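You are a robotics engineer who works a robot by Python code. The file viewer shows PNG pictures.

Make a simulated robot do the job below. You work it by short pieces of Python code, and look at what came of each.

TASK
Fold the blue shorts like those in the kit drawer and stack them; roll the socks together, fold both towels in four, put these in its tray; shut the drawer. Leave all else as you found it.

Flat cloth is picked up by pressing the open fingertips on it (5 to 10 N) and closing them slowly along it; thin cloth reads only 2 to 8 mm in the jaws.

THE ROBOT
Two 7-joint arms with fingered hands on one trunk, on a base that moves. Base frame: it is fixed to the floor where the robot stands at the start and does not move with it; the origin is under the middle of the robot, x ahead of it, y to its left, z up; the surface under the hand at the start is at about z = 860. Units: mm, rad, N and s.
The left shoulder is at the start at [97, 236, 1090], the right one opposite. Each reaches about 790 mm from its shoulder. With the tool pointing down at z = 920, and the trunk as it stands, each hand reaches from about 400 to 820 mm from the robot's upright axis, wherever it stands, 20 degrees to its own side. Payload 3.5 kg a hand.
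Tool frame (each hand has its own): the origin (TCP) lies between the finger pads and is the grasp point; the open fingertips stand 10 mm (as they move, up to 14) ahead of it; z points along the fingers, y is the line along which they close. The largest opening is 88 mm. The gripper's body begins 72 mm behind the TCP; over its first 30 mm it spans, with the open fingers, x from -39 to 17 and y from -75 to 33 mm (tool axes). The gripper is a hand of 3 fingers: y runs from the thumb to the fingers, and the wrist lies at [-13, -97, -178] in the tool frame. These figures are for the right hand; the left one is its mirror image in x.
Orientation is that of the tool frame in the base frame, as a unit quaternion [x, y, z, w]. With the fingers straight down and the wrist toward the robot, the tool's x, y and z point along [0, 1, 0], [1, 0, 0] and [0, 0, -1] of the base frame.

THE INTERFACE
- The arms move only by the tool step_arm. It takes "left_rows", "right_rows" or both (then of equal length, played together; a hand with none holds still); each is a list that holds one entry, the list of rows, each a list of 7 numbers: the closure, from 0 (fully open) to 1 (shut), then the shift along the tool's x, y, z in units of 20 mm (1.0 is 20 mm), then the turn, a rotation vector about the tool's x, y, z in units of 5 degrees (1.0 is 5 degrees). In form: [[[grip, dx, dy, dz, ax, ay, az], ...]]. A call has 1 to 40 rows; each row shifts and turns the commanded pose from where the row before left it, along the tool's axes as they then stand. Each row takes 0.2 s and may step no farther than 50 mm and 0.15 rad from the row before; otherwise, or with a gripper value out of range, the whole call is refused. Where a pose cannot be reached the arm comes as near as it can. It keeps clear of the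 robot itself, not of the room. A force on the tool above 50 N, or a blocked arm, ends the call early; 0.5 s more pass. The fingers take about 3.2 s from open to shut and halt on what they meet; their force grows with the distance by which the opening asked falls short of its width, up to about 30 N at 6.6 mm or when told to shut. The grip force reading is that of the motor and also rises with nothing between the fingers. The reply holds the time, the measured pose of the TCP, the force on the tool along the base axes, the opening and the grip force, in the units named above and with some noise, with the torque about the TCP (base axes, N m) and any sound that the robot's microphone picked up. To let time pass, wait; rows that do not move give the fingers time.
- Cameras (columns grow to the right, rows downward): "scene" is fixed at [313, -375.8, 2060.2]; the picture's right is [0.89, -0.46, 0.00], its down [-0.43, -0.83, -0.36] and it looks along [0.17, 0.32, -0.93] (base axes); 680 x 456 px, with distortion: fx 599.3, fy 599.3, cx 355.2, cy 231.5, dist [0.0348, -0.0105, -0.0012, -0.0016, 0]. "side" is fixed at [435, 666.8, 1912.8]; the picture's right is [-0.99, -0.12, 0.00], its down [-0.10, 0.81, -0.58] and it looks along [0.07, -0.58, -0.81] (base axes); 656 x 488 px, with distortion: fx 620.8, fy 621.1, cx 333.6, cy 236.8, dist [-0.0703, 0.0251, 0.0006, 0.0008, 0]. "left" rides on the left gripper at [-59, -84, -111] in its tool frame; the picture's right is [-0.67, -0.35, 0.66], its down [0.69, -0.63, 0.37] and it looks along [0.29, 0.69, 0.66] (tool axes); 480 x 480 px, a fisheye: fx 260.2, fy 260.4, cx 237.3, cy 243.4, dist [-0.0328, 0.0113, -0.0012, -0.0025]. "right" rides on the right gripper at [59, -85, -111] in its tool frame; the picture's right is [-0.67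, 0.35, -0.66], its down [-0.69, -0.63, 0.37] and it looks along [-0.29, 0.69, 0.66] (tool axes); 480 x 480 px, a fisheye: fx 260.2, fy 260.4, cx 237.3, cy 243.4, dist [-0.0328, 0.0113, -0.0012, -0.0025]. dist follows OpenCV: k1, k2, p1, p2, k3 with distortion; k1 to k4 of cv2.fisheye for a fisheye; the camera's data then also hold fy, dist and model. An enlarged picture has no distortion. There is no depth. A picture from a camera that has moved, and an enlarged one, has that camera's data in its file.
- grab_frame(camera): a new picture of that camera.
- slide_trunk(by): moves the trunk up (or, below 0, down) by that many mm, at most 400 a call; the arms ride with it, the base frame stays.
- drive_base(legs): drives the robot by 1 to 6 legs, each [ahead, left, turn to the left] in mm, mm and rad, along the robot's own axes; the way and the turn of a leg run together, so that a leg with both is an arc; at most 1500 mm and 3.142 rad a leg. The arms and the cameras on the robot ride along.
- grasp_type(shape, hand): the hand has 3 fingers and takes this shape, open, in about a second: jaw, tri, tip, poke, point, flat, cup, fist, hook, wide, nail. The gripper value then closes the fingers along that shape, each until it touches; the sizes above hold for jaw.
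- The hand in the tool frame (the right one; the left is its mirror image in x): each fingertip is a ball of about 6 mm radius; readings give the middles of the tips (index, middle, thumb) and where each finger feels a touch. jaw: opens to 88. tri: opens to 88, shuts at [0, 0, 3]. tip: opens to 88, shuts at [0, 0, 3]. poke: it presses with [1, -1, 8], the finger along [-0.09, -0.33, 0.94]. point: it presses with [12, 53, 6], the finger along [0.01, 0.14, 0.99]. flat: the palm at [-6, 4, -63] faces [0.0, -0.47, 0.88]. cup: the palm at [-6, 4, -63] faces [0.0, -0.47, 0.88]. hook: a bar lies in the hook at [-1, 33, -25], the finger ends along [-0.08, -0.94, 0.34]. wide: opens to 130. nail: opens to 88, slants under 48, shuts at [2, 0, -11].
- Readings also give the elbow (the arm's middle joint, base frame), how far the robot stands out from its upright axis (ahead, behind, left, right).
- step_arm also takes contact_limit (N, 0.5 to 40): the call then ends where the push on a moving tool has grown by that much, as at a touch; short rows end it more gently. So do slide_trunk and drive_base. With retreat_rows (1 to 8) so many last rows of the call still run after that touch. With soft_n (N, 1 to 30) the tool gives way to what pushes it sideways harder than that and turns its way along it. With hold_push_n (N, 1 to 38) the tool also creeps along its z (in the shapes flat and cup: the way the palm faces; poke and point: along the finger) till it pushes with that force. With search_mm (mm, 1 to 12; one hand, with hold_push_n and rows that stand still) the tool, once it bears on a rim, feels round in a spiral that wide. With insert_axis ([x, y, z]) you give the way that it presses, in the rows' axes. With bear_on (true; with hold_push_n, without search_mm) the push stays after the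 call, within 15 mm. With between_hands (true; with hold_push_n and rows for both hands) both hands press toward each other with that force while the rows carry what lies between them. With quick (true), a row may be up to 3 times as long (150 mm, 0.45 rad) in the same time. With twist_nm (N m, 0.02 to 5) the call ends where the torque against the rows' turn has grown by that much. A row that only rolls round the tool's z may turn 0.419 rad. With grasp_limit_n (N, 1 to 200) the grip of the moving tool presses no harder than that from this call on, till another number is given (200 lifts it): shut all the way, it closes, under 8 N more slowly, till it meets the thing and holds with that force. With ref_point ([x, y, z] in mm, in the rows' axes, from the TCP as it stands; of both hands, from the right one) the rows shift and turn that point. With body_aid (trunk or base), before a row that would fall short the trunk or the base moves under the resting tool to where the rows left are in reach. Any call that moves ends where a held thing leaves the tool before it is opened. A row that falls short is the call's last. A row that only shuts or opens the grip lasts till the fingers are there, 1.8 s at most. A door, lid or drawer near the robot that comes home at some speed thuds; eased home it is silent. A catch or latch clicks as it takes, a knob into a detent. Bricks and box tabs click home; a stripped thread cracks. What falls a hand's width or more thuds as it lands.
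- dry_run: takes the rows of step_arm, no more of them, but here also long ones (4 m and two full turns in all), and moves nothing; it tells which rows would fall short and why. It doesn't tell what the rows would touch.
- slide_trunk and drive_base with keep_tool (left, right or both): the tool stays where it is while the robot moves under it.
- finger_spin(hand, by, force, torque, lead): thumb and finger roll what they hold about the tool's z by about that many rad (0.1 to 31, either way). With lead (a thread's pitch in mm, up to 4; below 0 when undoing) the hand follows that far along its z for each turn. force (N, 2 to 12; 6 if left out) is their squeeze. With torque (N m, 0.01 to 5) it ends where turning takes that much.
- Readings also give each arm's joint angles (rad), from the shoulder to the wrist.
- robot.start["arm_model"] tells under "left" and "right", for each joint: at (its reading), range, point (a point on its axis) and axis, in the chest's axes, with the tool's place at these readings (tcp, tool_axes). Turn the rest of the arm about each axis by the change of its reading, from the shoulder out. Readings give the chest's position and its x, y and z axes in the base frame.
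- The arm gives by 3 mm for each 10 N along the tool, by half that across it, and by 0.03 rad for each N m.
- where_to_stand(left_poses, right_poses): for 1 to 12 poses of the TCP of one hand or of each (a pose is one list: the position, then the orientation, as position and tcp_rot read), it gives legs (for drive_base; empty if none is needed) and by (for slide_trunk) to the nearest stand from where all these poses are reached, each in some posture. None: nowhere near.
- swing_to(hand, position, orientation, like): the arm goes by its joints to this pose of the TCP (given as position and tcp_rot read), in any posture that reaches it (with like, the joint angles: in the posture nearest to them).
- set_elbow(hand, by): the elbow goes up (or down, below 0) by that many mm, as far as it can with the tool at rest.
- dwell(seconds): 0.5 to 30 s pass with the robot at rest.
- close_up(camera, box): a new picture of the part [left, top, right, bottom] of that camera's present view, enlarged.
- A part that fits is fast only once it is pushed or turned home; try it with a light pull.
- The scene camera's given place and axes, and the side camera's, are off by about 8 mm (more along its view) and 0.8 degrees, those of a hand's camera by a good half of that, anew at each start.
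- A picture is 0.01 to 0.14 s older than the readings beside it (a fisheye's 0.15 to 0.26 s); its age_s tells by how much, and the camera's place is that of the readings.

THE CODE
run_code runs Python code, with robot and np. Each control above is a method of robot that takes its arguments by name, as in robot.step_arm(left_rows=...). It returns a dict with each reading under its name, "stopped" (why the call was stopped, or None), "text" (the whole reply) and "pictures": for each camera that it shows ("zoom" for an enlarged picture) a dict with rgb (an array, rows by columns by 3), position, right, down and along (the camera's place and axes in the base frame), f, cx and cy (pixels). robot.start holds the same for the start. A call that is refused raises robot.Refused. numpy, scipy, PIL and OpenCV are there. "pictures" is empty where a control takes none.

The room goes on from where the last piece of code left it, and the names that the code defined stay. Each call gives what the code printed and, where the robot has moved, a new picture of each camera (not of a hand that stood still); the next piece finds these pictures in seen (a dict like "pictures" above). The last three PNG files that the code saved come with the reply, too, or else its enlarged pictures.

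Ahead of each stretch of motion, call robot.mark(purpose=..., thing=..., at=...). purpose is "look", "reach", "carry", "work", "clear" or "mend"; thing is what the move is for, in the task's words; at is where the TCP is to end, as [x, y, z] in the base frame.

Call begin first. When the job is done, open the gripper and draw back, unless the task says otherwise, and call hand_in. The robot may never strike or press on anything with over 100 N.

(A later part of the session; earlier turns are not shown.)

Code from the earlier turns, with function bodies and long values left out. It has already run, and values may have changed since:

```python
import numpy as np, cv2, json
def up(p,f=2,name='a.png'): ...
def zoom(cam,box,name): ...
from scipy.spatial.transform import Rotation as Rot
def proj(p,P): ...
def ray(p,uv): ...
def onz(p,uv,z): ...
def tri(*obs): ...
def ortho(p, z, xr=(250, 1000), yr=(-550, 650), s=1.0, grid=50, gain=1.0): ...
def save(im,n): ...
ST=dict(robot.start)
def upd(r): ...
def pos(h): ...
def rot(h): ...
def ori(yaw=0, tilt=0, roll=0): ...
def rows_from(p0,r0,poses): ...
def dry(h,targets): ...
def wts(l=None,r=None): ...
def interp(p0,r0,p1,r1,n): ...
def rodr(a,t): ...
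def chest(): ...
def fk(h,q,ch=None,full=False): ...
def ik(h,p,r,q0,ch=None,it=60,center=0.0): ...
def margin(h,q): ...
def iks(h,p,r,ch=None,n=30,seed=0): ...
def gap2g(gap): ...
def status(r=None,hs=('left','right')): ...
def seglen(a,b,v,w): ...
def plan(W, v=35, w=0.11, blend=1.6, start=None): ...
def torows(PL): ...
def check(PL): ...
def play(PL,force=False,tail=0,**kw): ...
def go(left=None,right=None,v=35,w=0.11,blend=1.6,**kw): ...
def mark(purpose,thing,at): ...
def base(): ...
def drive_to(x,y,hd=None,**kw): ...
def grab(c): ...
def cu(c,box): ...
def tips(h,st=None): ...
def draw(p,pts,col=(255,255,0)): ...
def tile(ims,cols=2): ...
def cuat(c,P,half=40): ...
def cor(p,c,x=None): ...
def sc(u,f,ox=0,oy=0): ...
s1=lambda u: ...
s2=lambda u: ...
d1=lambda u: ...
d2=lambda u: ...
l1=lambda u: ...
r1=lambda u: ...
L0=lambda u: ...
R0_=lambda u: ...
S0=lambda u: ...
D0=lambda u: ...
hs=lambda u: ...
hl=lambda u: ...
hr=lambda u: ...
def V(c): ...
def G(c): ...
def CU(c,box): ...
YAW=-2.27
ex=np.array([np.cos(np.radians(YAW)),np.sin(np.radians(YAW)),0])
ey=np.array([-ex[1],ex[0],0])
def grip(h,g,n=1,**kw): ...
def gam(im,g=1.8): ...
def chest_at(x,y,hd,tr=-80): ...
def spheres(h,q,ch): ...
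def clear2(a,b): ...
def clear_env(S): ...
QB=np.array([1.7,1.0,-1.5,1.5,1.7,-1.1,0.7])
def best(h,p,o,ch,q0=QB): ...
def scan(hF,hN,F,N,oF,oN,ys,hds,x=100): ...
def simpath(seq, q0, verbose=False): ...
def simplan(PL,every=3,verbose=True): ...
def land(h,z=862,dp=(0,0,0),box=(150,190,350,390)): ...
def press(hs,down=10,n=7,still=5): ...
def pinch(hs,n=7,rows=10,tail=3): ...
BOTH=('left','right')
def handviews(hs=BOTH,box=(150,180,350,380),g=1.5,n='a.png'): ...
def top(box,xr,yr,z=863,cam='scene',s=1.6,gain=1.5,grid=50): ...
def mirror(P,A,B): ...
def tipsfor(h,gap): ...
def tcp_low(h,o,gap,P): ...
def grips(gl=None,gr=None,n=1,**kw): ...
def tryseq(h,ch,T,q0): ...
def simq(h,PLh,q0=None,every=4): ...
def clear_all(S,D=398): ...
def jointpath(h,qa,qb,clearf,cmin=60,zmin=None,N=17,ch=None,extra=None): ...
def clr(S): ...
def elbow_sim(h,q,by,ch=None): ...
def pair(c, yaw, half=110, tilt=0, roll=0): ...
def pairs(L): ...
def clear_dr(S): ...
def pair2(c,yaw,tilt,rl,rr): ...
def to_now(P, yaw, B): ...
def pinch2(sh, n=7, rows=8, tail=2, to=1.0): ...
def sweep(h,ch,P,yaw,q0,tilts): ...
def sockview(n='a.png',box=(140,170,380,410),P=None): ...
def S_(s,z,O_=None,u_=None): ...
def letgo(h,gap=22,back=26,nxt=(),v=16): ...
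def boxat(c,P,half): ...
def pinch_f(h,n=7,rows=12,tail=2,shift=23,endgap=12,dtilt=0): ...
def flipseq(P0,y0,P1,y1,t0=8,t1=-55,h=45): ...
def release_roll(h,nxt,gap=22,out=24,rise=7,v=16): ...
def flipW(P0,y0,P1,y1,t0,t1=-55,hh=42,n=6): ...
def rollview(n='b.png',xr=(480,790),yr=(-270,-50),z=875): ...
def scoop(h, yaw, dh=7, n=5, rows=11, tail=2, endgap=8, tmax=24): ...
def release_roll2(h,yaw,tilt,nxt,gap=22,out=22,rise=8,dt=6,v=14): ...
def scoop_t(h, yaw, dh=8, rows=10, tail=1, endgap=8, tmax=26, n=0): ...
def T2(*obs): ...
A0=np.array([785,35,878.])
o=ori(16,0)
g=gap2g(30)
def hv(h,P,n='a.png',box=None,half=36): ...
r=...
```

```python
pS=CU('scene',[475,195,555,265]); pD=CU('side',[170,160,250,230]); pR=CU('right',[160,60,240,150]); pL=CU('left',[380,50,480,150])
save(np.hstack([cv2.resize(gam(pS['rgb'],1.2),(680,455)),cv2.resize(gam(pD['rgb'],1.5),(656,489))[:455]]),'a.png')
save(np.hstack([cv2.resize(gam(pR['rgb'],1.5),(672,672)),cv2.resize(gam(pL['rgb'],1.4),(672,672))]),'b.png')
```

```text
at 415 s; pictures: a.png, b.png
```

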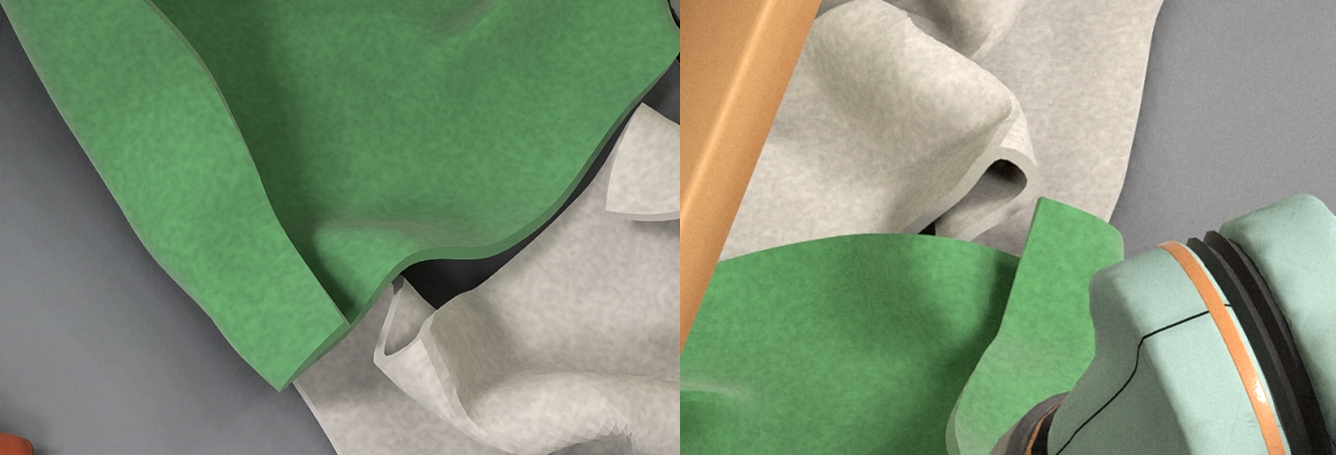

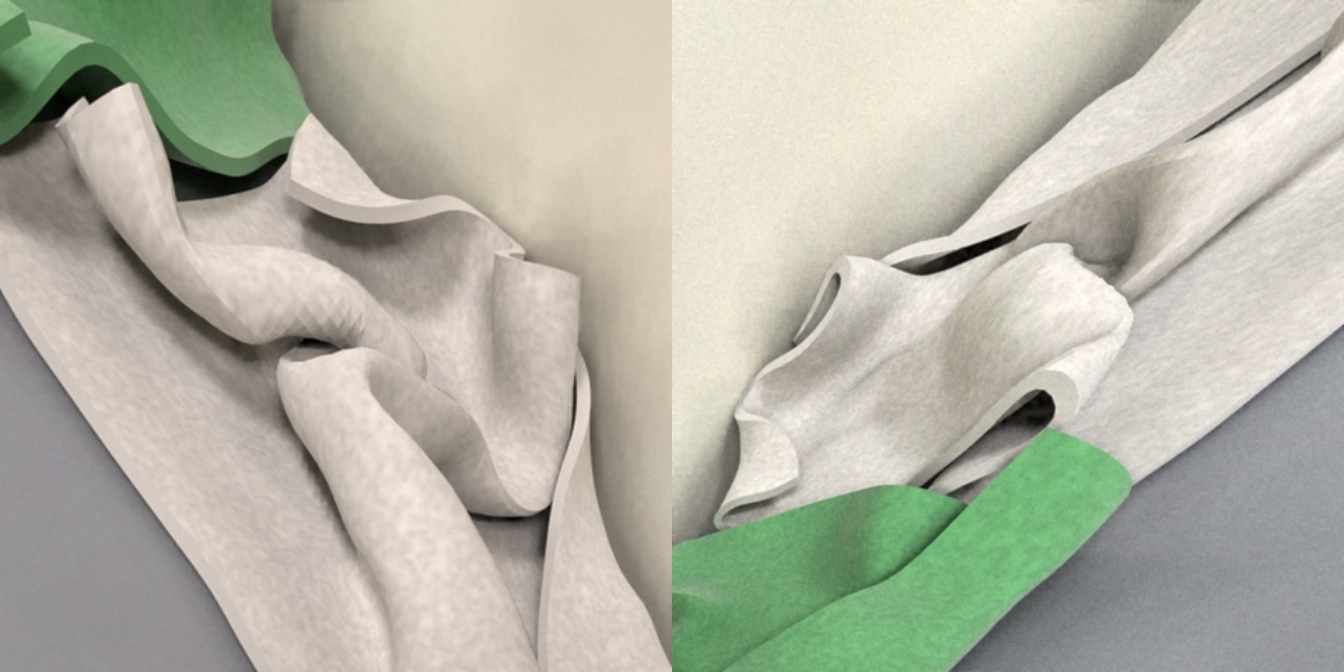

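```python
print('corner',T2((pS,(347,322),1),(pD,(1042-680,198),1),(pL,(1050-672,430),1.4)))
print('bulb',T2((pS,(280,389),1),(pD,(1120-680,233),1),(pL,(1130-672,478),1.4)))
print('edge',T2((pS,(272,205),1),(pD,(1000-680,325),1),(pL,(925-672,548),1.4)))
print('hump',T2((pS,(420,250),1),(pD,(900-680,235),1),(pR,(95,45),1.4)))
pR2=CU('right',[120,90,200,160]); save(cv2.resize(gam(pR2['rgb'],1.5),(800,800)),'a.png')
B0=np.array([785,-137,890.])
for t in (0,-10,-20):
    o=ori(0,t)
    PL=plan({'right':[(np.array([740,-230,975.]),ori(6,t),gap2g(34)),(B0+[8,0,45],o,gap2g(34)),(B0,o,gap2g(34))]},v=30)
    print(t,simplan(PL,verbose=False),simq('right',PL['right'])[0][-1])
```

```text
corner (array([ 784.6, -163.5,  899.7]), [0.6, 0.5, 0.3])
bulb (array([ 763.6, -168.5,  880. ]), [1.3, 0.2, 1.5])
edge (array([ 785.3, -119.8,  896.6]), [2.0, 3.9, 5.3])
hump (array([ 823.9, -149.9,  890.5]), [2.2, 3.5, 3.4])
0 [37.22 75.16  0.39] ([785.0, -137.0, 890.0], [464.0, -350.0, 1080.0], 0.39, 4)
-10 [50.2  77.05  0.24] ([785.0, -137.0, 890.0], [463.0, -347.0, 1083.0], 0.32, 4)
-20 [68.64 86.8   0.02] ([785.0, -137.0, 890.0], [448.0, -322.0, 1109.0], 0.02, 4)
at 415 s; pictures: a.png
```

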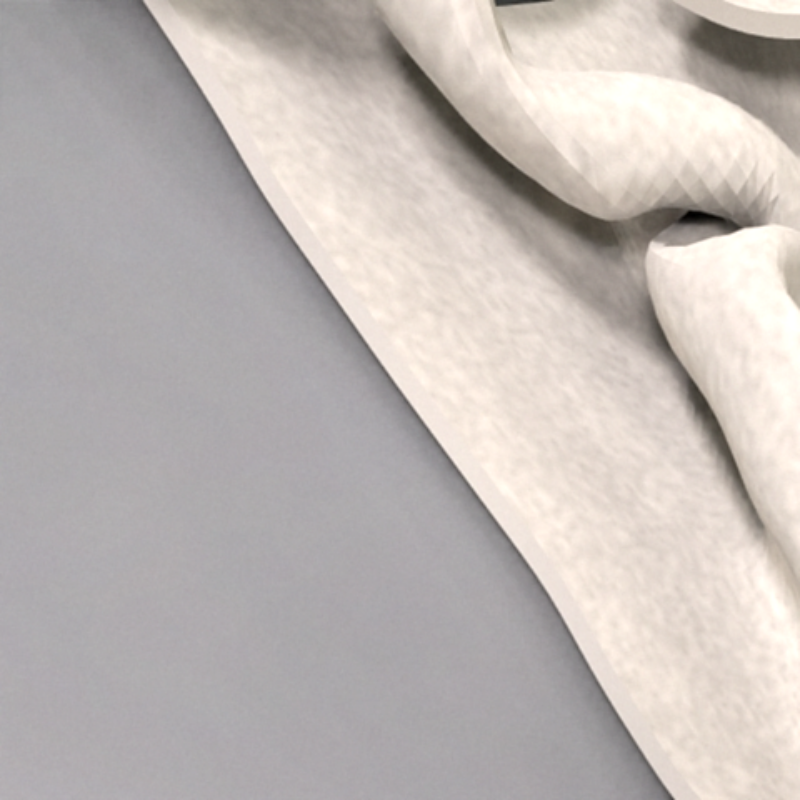

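```python
B0=np.array([777,-146,888.]); o=ori(6,-5); g=gap2g(36)
PL=plan({'right':[(np.array([735,-235,970.]),ori(8,-2),g),(B0+[3,-2,45],o,g),(B0+[0,0,4],o,g)]},v=26); print(simplan(PL,verbose=False))
mark('reach','green towel',B0)
r=play(PL,tail=1); status(r,['right']); print(tips('right').round(1)); hv('right',B0)
```

```text
[47.75 79.02  0.32]
DRY: ['right hand would fall short: row 15 (row 15: the arm is stretched; short by 8.0 mm and 0.0 rad; the last pose is in reach with the trunk moved by -50.0 mm; with body_aid the robot looks for a place from which the rows are in reach)']
Traceback (most recent call last):
  File "code149", line 4, in <module>
    r=play(PL,tail=1); status(r,['right']); print(tips('right').round(1)); hv('right',B0)
  File "code10", line 42, in play
    if not force: raise RuntimeError('would fall short')
                  ^^^^^^^^^^^^^^^^^^^^^^^^^^^^^^^^^^^^^^
RuntimeError: would fall short
at 415 s; pictures: scene, side
```

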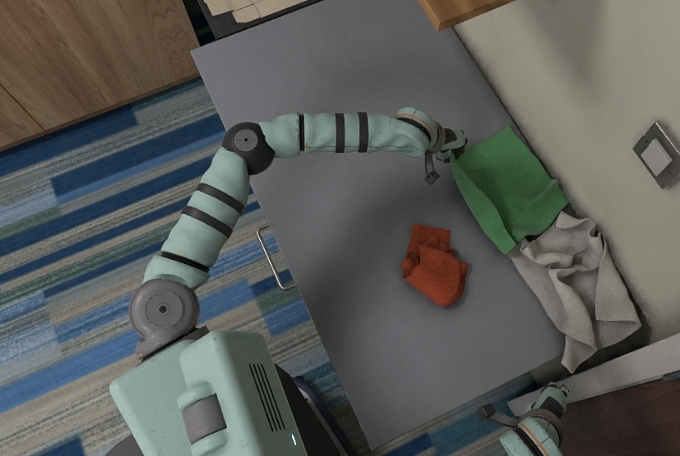

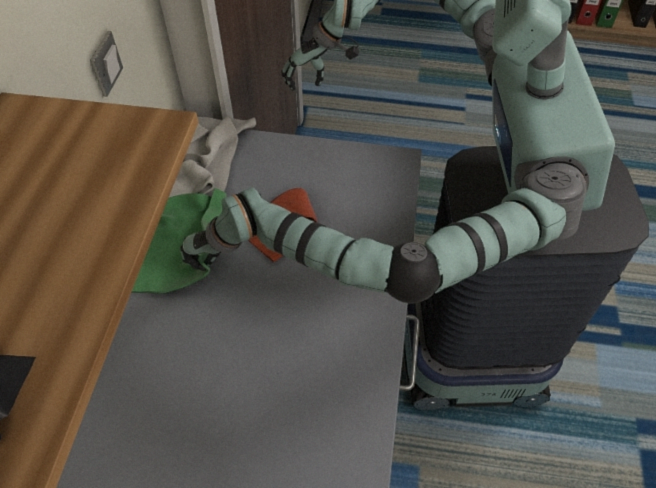

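```python
mark('reach','green towel',B0)
r=drive_to(72,-110,0.0,keep_tool='left'); status(r)
pS=CU('scene',[475,195,555,265]); pD=CU('side',[170,160,250,230])
save(np.hstack([draw(dict(pS,rgb=gam(pS['rgb'],1.2)),[[784.6,-163.5,899.7]]),draw(dict(pD,rgb=gam(pD['rgb'],1.5)),[[784.6,-163.5,899.7]])[:455]]),'a.png')
o=ori(6,-5); g=gap2g(36)
PL=plan({'right':[(np.array([740,-200,965.]),ori(8,-2),g),(B0+[3,-2,45],o,g),(B0+[0,0,4],o,g)]},v=26); print(simplan(PL,verbose=False),check(PL))
```

```text
stopped: None | t 419.6 {}
left p [744.0, 56.2, 940.4] F [-0.2, 1.4, 1.7] gap 3.1 gf 30.1 q [1.83, 0.94, -1.54, 1.44, 1.56, -1.25, 1.47] el [435.0, 258.0, 1161.0]
right p [596.4, -344.3, 968.9] F [-0.6, 0.2, 0.1] gap 43.5 gf 0.1 q [1.4, 1.45, -0.98, 2.13, 1.61, -1.44, 1.4] el [325.0, -598.0, 1135.0]
base [77.1, -106.5, 0.008] trunk [-173.0, 281.0]
[45.29 81.01  0.42] ['every row is in reach']
at 420 s; pictures: scene, right, side, a.png
```

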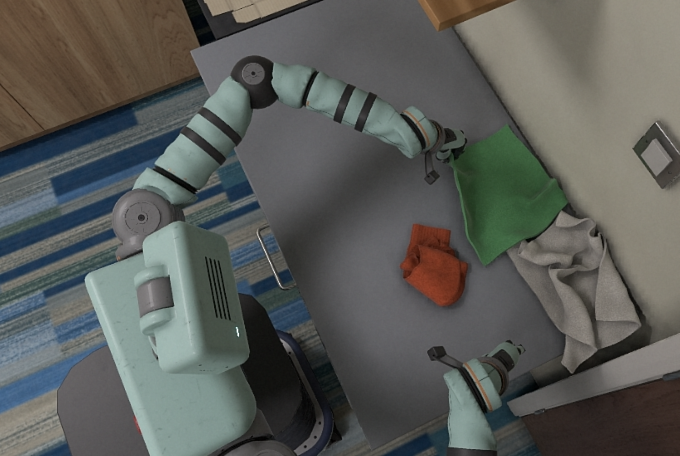

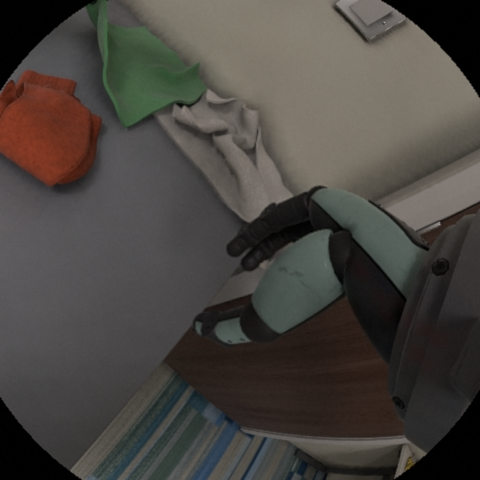

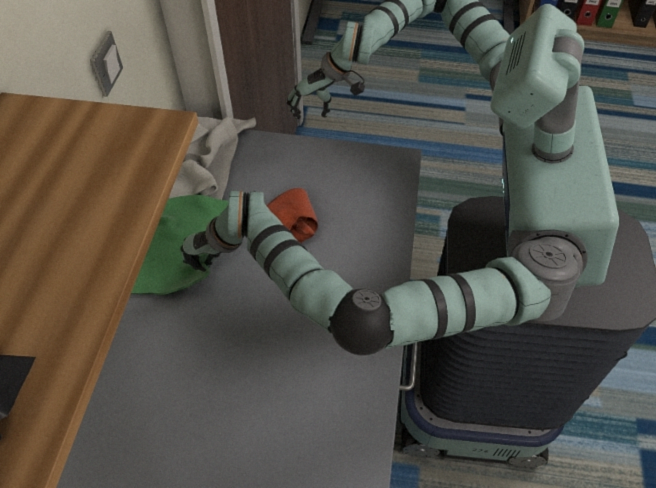

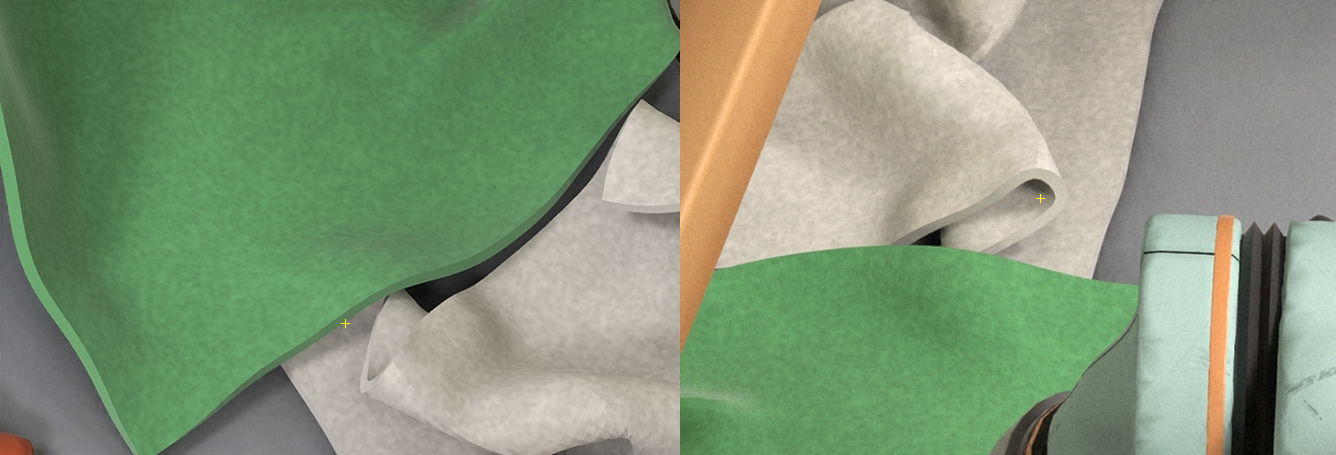

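```python
pS=CU('scene',[435,180,535,275]); pR=CU('right',[60,20,180,140]); pL=CU('left',[330,60,480,230])
save(np.hstack([gam(pS['rgb'],1.3),gam(pR['rgb'],1.6)[:455]]),'a.png'); save(np.hstack([gam(pR['rgb'],1.6),gam(pL['rgb'],1.4)]),'b.png')
save(ortho(CU('scene',[390,110,590,320]),865,(520,990),(-260,160),2.0,50,1.3),'c.png')
```

```text
at 420 s; pictures: a.png, b.png, c.png
```

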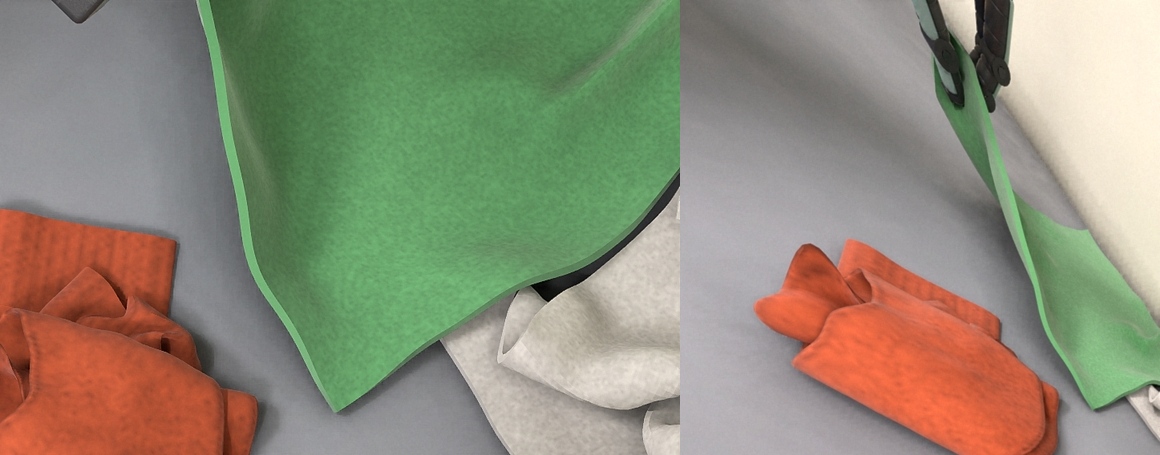

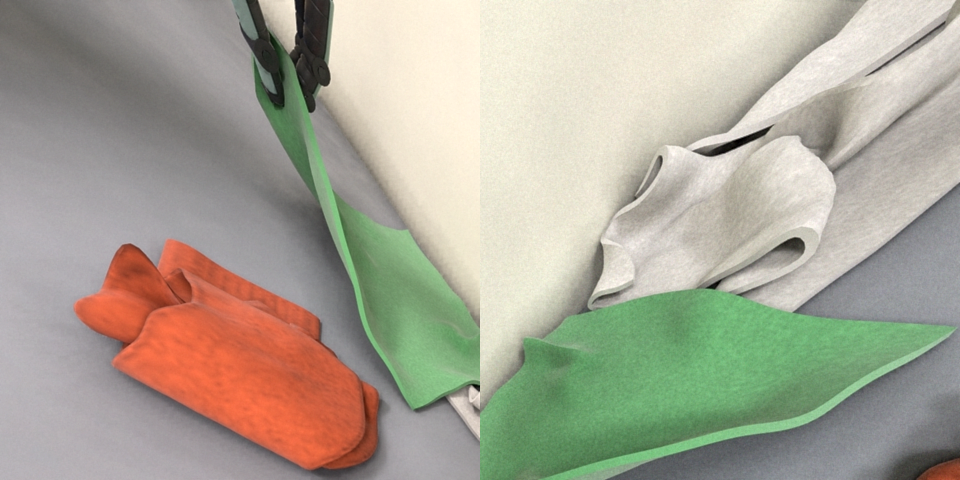

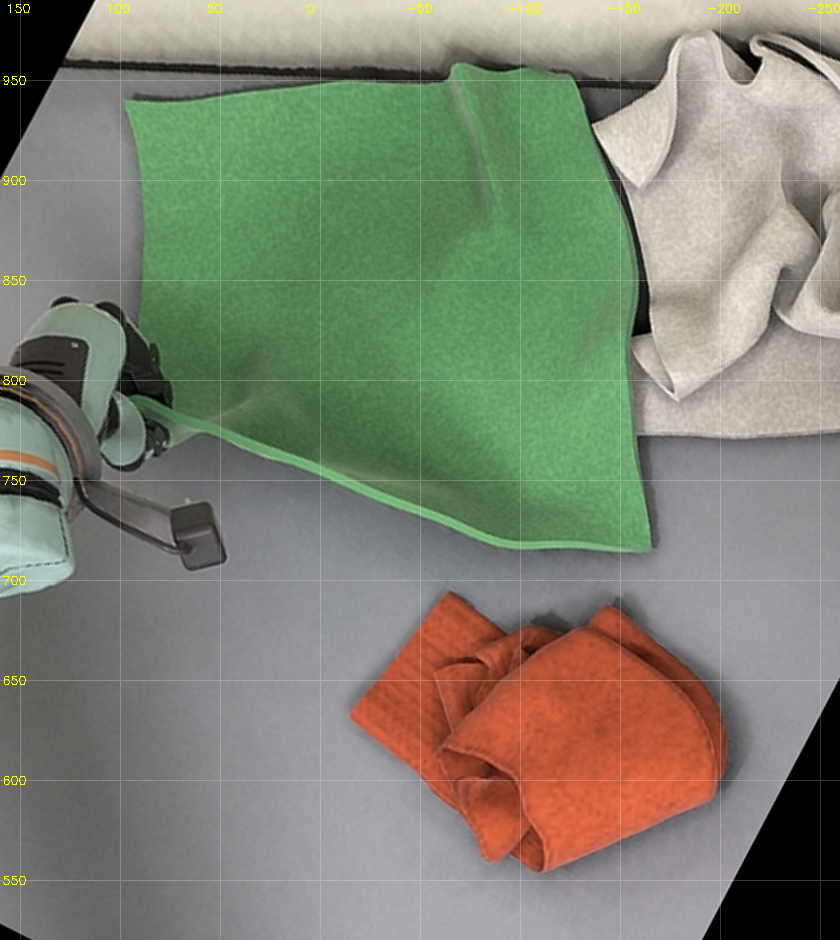

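```python
print('corner',T2((pS,(338,411),1),(pR,(415,408),1),(pL,(955-480,327),1)))
print('bend',T2((pS,(255,270),1),(pR,(366,330),1),(pL,(812-480,418),1)))
print('mid',T2((pS,(300,345),1),(pR,(393,372),1),(pL,(880-480,372),1)))
print('e2',T2((pS,(228,130),1),(pR,(340,240),1)))
```

```text
corner (array([ 717.3, -164.8,  863.3]), [1.0, 0.8, 0.5])
bend (array([710.7, -97.8, 886.3]), [0.9, 0.7, 0.3])
mid (array([ 714.8, -132.4,  874.2]), [2.0, 1.5, 0.9])
e2 (array([723.1, -45.2, 917.4]), [0.9, 0.9])
at 420 s; pictures: none, as the robot has not moved
```

```python
B0=np.array([727,-139,0.]); o=ori(8,6); g=gap2g(36)
PL=plan({'right':[(np.array([700,-205,965.]),ori(10,4),g),(B0+[0,-3,925],o,g),(B0+[0,0,878],o,g)]},v=24); print(simplan(PL,verbose=False))
mark('reach','green towel',B0+[0,0,873])
r=play(PL,tail=0); r=press(['right'],down=5,n=5,still=4); status(r,['right']); print(tips('right').round(1),ST.get('right_touch')); hv('right',B0+[0,0,875])
```

```text
[52.36 63.99  0.41]
stopped: None | t 425.3 {'left_mean force': [0.79, 1.68, 1.45], 'right_mean force': [-0.03, -0.41, 2.81], 'right_touch': [None, None, [2.6, -27.9, 9.2]], "right joints allow a turn about the tool's z of": [1.222, -1.571]}
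right p [728.0, -138.6, 872.6] F [-0.2, -0.8, 6.1] gap 37.1 gf 0.2 q [1.49, 0.62, -1.16, 1.44, 1.13, -1.39, 1.49] el [458.0, -411.0, 1046.0]
base [77.1, -106.6, 0.008] trunk [-173.0, 281.0]
[[ 750.9 -131.2  873. ]
 [ 752.7 -144.1  872.1]
 [ 703.8 -142.4  868.7]] [None, None, [2.6, -27.9, 9.2]]
at 425 s; pictures: scene, right, side, a.png
```

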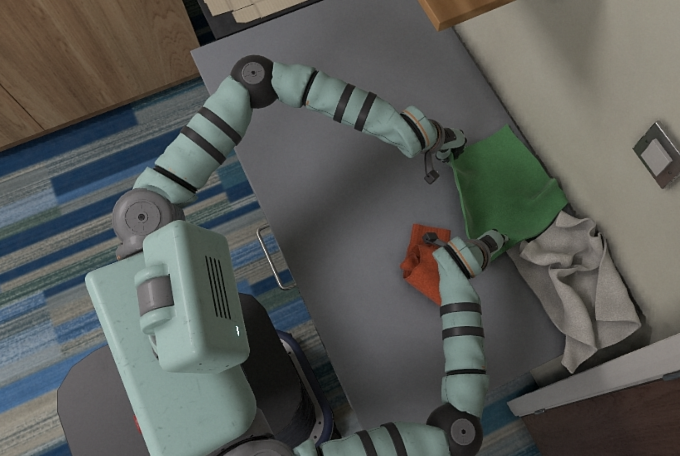

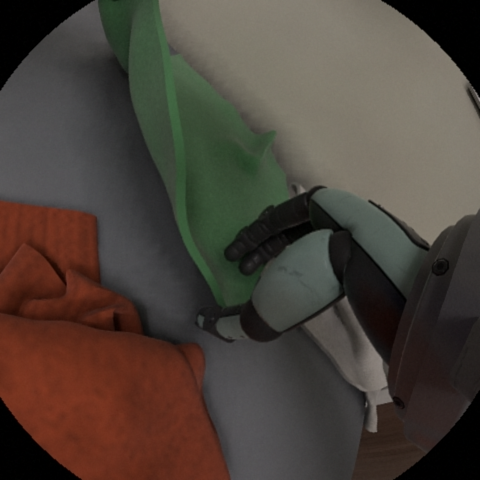

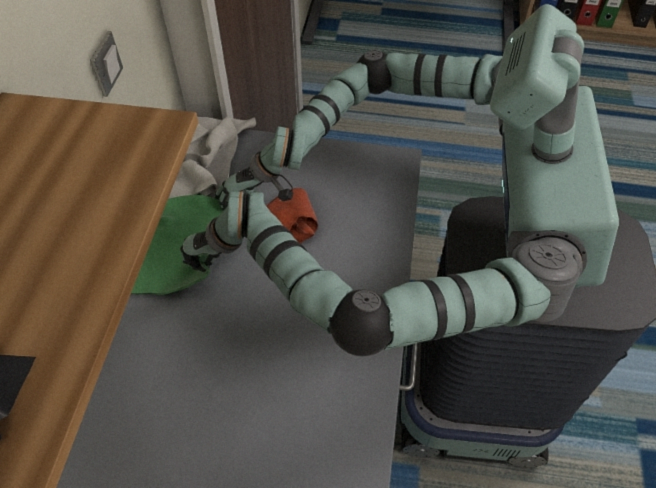

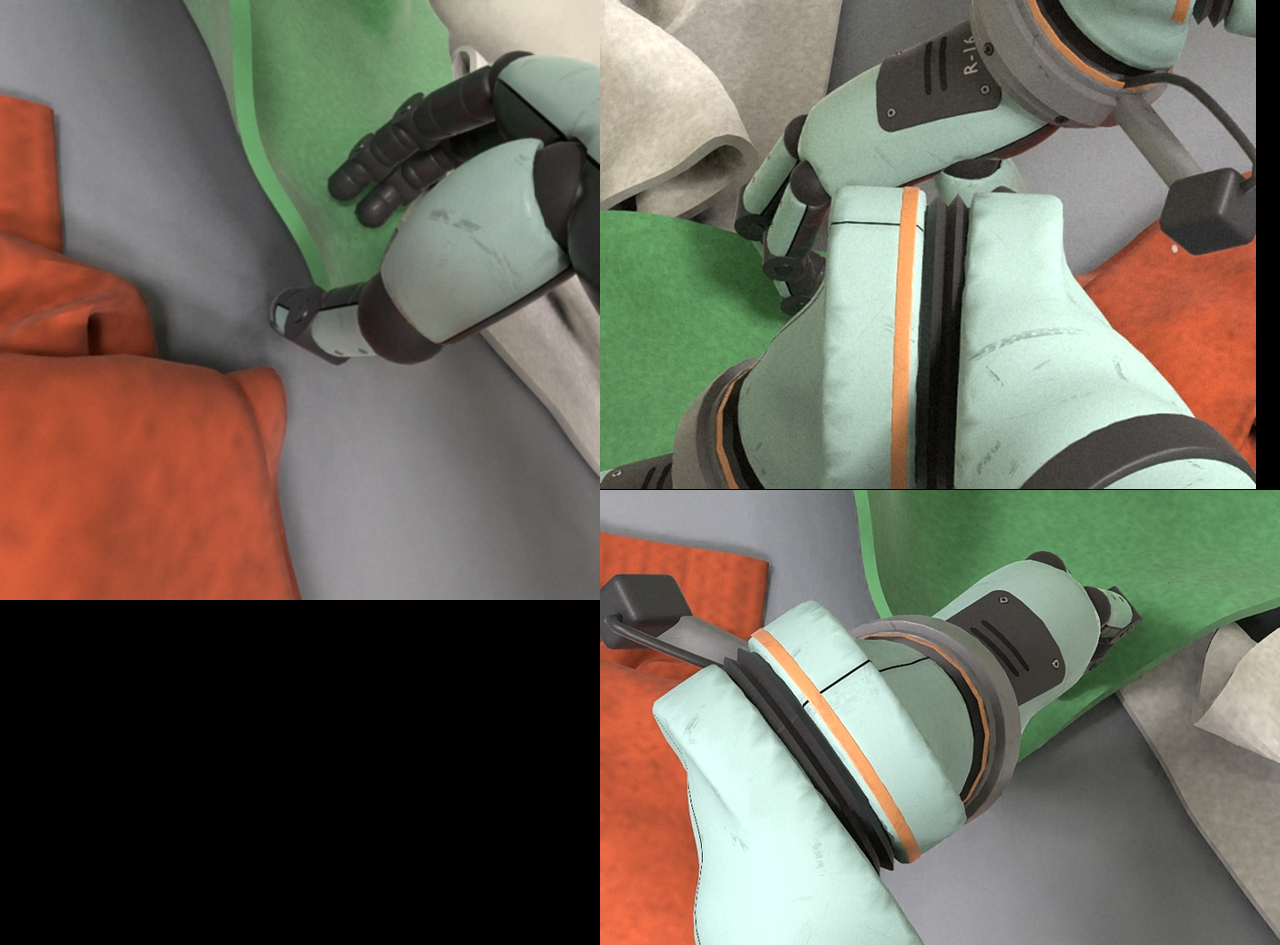

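```python
r=scoop('right',8,dh=2.5,n=5,rows=11,endgap=4,tmax=18); status(r,['right']); print(tips('right').round(1)); hv('right',np.array([742,-138,875.]))
```

```text
stopped: None | t 428.5 {'left_mean force': [-0.48, 2.44, 0.77], 'right_mean force': [-0.67, 0.82, 5.32], "right joints allow a turn about the tool's z of": [1.222, -1.571]}
right p [744.7, -135.8, 870.6] F [-0.9, 0.5, 5.9] gap 4.8 gf 29.7 q [1.46, 0.61, -1.17, 1.43, 0.96, -1.31, 1.52] el [457.0, -409.0, 1037.0]
base [77.1, -106.6, 0.008] trunk [-173.0, 281.0]
[[ 751.9 -129.9  870.1]
 [ 751.6 -143.4  870.1]
 [ 741.1 -134.7  868.9]]
at 429 s; pictures: scene, right, side, a.png
```

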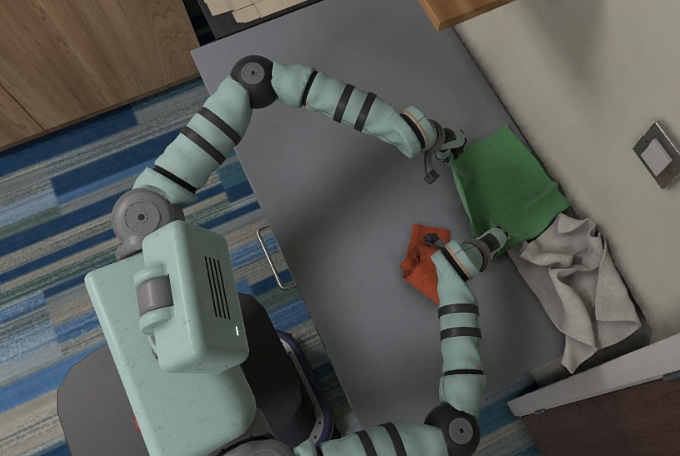

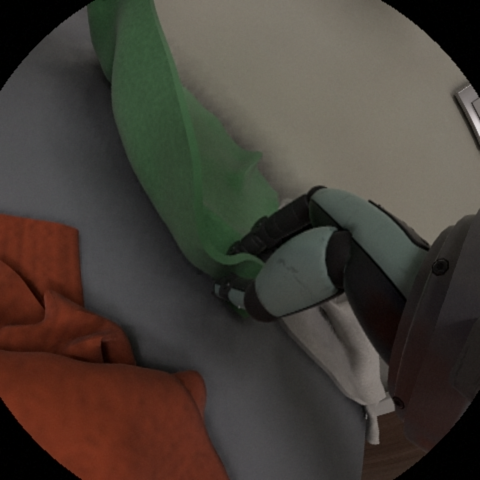

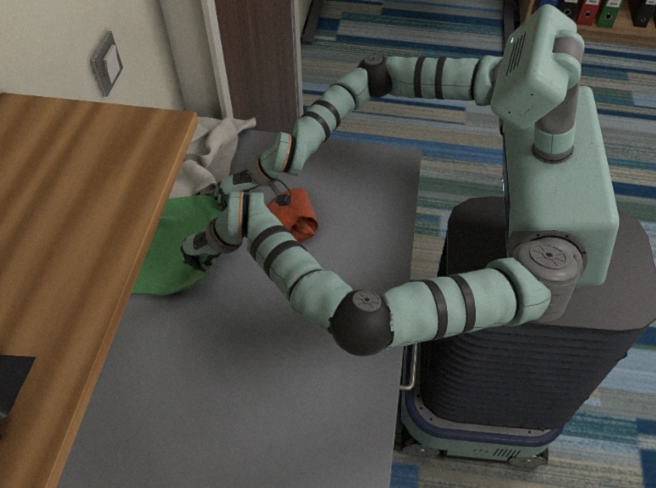

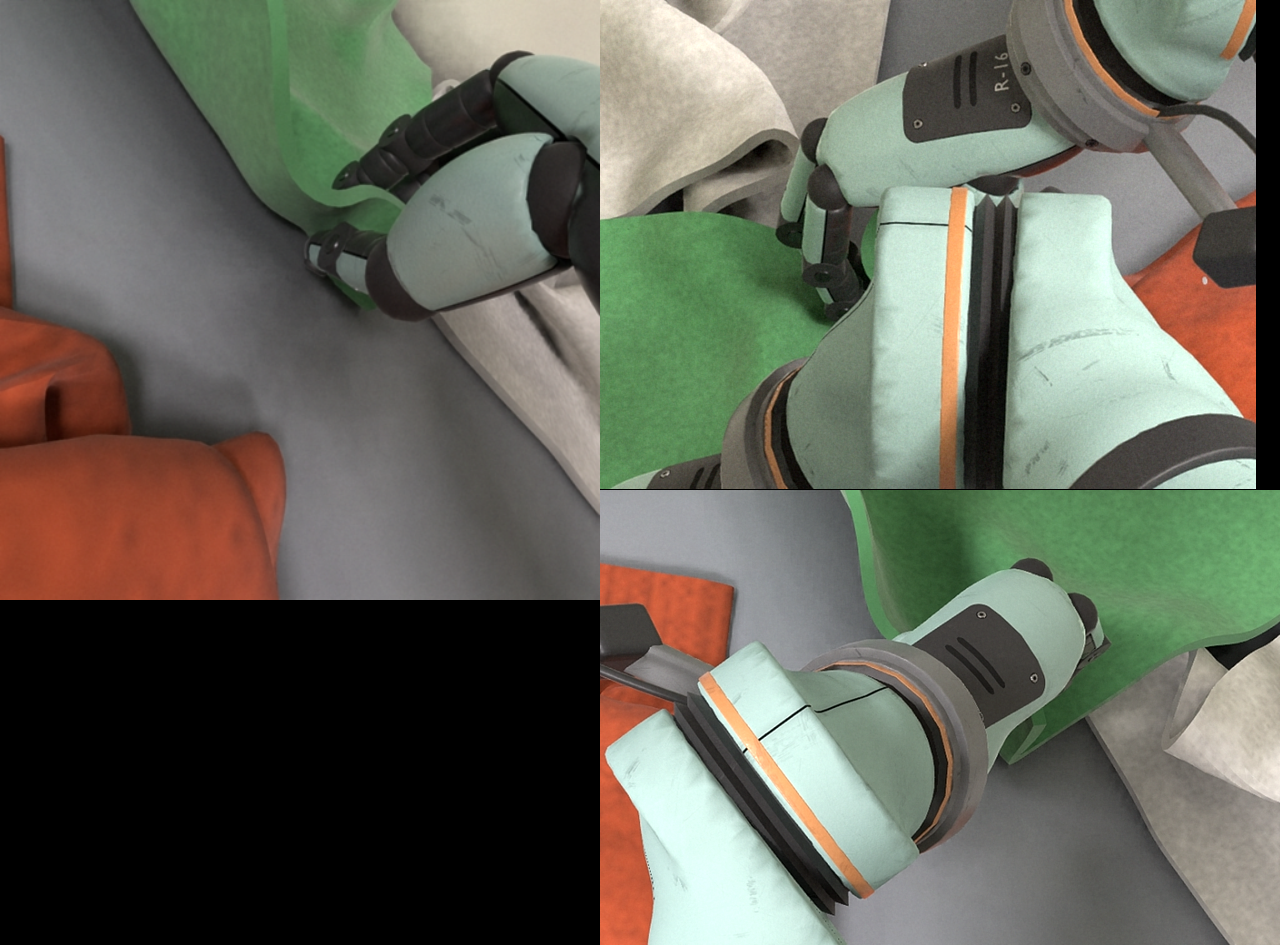

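```python
def two(c,half,tilt,yaw=YAW if abs(YAW)>0.5 else np.degrees(YAW),inw=6,dz=0):
    n=np.array([-np.sin(np.radians(yaw)),np.cos(np.radians(yaw)),0]); c=np.array(c,float)
    return {'left':(c+n*half+[0,0,dz],ori(yaw-inw,tilt),1.0),'right':(c-n*half-[0,0,dz],ori(yaw+inw,tilt),1.0)}
print(YAW,ex,ey)
HF=101.0
L1=[two([738,-45,985],HF,6,0,dz=6),two([690,-70,1100],HF,4,0,dz=4),two([562,-103,1170],HF,0,0,dz=4)]
PL=plan(pairs(L1),v=28); print(simplan(PL))
def runsim(PL,q,ch):
    q={h:np.array(q[h]) for h in q}; w=[0,9,999,999]; el=[]
    for i in range(len(PL['left'])):
        S={}
        for h in PL:
            q[h],e=ik(h,PL[h][i][0],PL[h][i][1],q[h],ch,30,0.0); S[h]=spheres(h,q[h],ch); w[0]=max(w[0],e); w[1]=min(w[1],margin(h,q[h])); w[3]=min(w[3],clear_env(S[h]))
        w[2]=min(w[2],clear2(S['left'],S['right']))
    print('err,marg,arms,env',np.round(w,2),{h:(q[h].round(2).tolist(),fk(h,q[h],ch,True)[2][3].round().tolist()) for h in q}); return q
q=runsim(PL,{h:ST[h+'_joint angles'] for h in BOTH},chest())
def D(x,yc,z): return np.array([x,yc-(x-400)*0.0396,z])
for xb in (-110,-135):
    ch=chest_at(xb,385+(400-xb)*0.0396,-2.27,0)
    st={h:(fk(h,q[h],ch,True)[0],Rot.from_matrix(fk(h,q[h],ch,True)[1]),1.0) for h in BOTH}
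    L2=[two(D(385,385,1095),HF,0,dz=4),two(D(480,385,1012),HF,-12,dz=4),two(D(560,385,962),HF,-22,dz=3),two(D(515,385,972),HF,0),two(D(455,385,945),HF,22),two(D(412,385,884),HF,42)]
    PL2=plan(pairs(L2),v=25,start=st); print(xb,st['left'][0].round()); runsim(PL2,q,ch)
```

```text
-2.27 [ 0.99921527 -0.03960861  0.        ] [0.03960861 0.99921527 0.        ]
0 arms 73 env 63 marg 1.0 {'left': [435.0, 258.0, 1159.0], 'right': [459.0, -407.0, 1041.0]}
3 arms 53 env 120 marg 0.99 {'left': [423.0, 276.0, 1171.0], 'right': [465.0, -407.0, 1087.0]}
6 arms 54 env 75 marg 0.93 {'left': [411.0, 280.0, 1202.0], 'right': [461.0, -419.0, 1130.0]}
9 arms 53 env 59 marg 0.86 {'left': [397.0, 275.0, 1239.0], 'right': [449.0, -436.0, 1172.0]}
12 arms 52 env 94 marg 0.71 {'left': [372.0, 280.0, 1271.0], 'right': [424.0, -467.0, 1209.0]}
15 arms 52 env 136 marg 0.58 {'left': [353.0, 278.0, 1295.0], 'right': [400.0, -485.0, 1238.0]}
[51.84 55.25  0.58]
err,marg,arms,env [ 0.3   0.58 51.84 55.25] {'left': ([2.38, 1.17, -1.46, 1.86, 2.2, -1.71, 1.65], [353.0, 278.0, 1295.0]), 'right': ([2.06, 1.07, -1.03, 1.87, 2.2, -2.06, 1.86], [400.0, -485.0, 1238.0])}
-110 [ 384.  489. 1163.]
err,marg,arms,env [ 0.25  0.22 41.94 44.69] {'left': ([1.56, 0.96, -1.76, 2.3, 0.41, -1.9, 2.6], [260.0, 783.0, 1076.0]), 'right': ([1.12, 0.94, -1.28, 2.29, 0.25, -1.77, 2.16], [185.0, -25.0, 980.0])}
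-135 [ 359.  490. 1163.]
err,marg,arms,env [ 0.25  0.3  41.76 44.69] {'left': ([1.57, 0.96, -1.74, 2.21, 0.38, -1.78, 2.54], [235.0, 783.0, 1079.0]), 'right': ([1.12, 0.93, -1.24, 2.21, 0.23, -1.66, 2.1], [162.0, -22.0, 980.0])}
at 429 s; pictures: none, as the robot has not moved
```

```python
mark('carry','green towel',L1[-1]['left'][0])
r=play(PL,tail=2); status(r)
a=gam(G('side')['rgb'],1.3); save(np.hstack([gam(G('left')['rgb'],1.4),gam(G('right')['rgb'],1.4)]),'a.png')
```

```text
stopped: None | t 433.3 {'left_mean force': [-0.13, 0.72, 1.5], 'right_mean force': [0.09, 0.88, -0.65], "left joints allow a turn about the tool's z of": [1.571, -1.222], "right joints allow a turn about the tool's z of": [1.222, -1.571]}
left p [561.5, -2.3, 1173.9] F [-0.6, 0.6, 2.0] gap 3.1 gf 30.1 q [2.4, 1.17, -1.46, 1.87, 2.21, -1.71, 1.66] el [349.0, 279.0, 1297.0]
right p [561.6, -204.0, 1164.1] F [0.2, 0.7, -0.2] gap 4.4 gf 30.2 q [2.08, 1.08, -1.04, 1.88, 2.21, -2.05, 1.87] el [396.0, -487.0, 1243.0]
base [77.1, -106.6, 0.008] trunk [-173.0, 281.0]
at 433 s; pictures: scene, right, left, side, a.png
```

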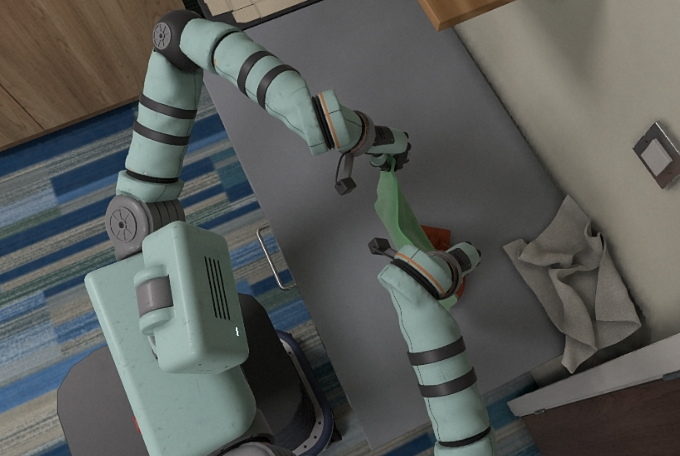

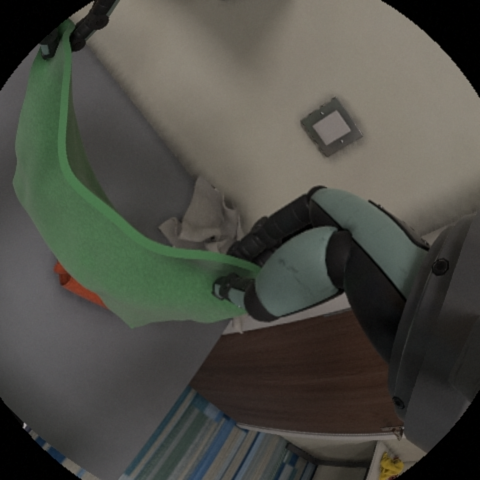

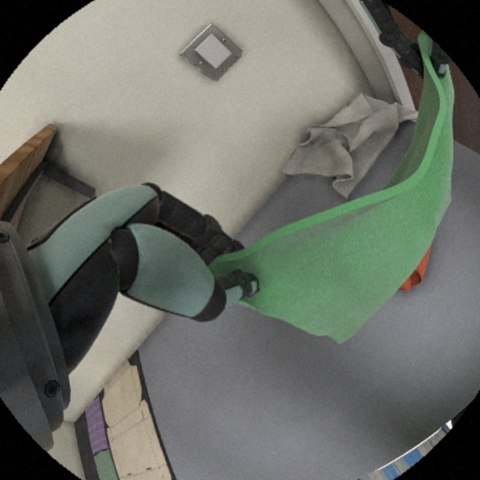

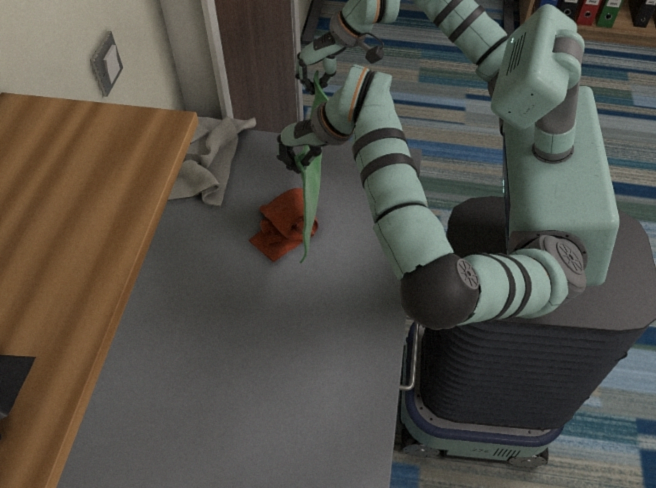

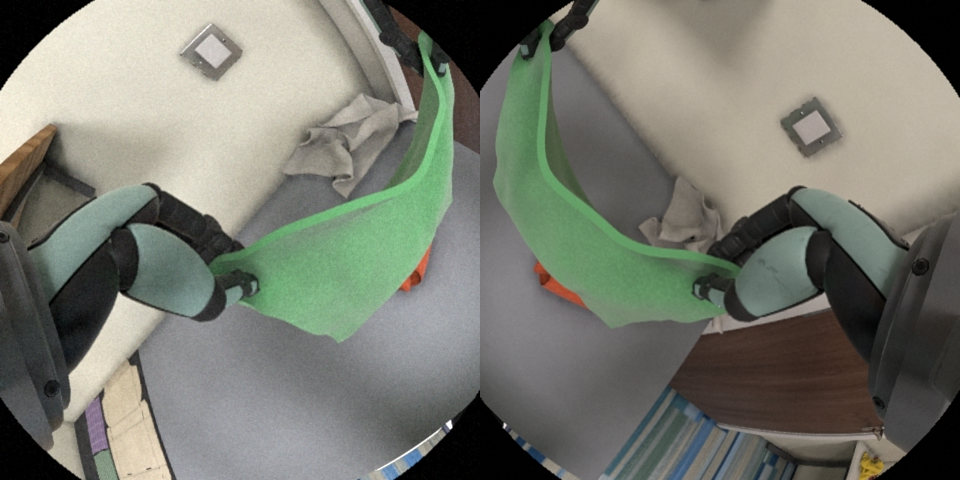

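```python
mark('carry','green towel',[372,490,1170])
r=drive_to(-122,406,np.radians(-2.27)); status(r)
pL=CU('left',[200,0,480,400]); pR=CU('right',[0,0,280,400])
save(np.hstack([cv2.resize(gam(pL['rgb'],1.4),(672,672)),cv2.resize(gam(pR['rgb'],1.4),(672,672))]),'a.png')
```

```text
stopped: None | t 436.8 {}
left p [364.2, 490.8, 1173.3] F [0.9, -0.1, -0.2] gap 3.1 gf 29.5 q [2.4, 1.17, -1.46, 1.87, 2.2, -1.71, 1.66] el [161.0, 781.0, 1297.0]
right p [357.0, 289.5, 1163.3] F [-0.9, 1.1, 0.3] gap 4.4 gf 30.6 q [2.08, 1.08, -1.04, 1.88, 2.21, -2.05, 1.87] el [181.0, 14.0, 1242.0]
base [-128.4, 404.7, -0.034] trunk [-173.0, 281.0]
at 437 s; pictures: scene, right, left, side, a.png
```

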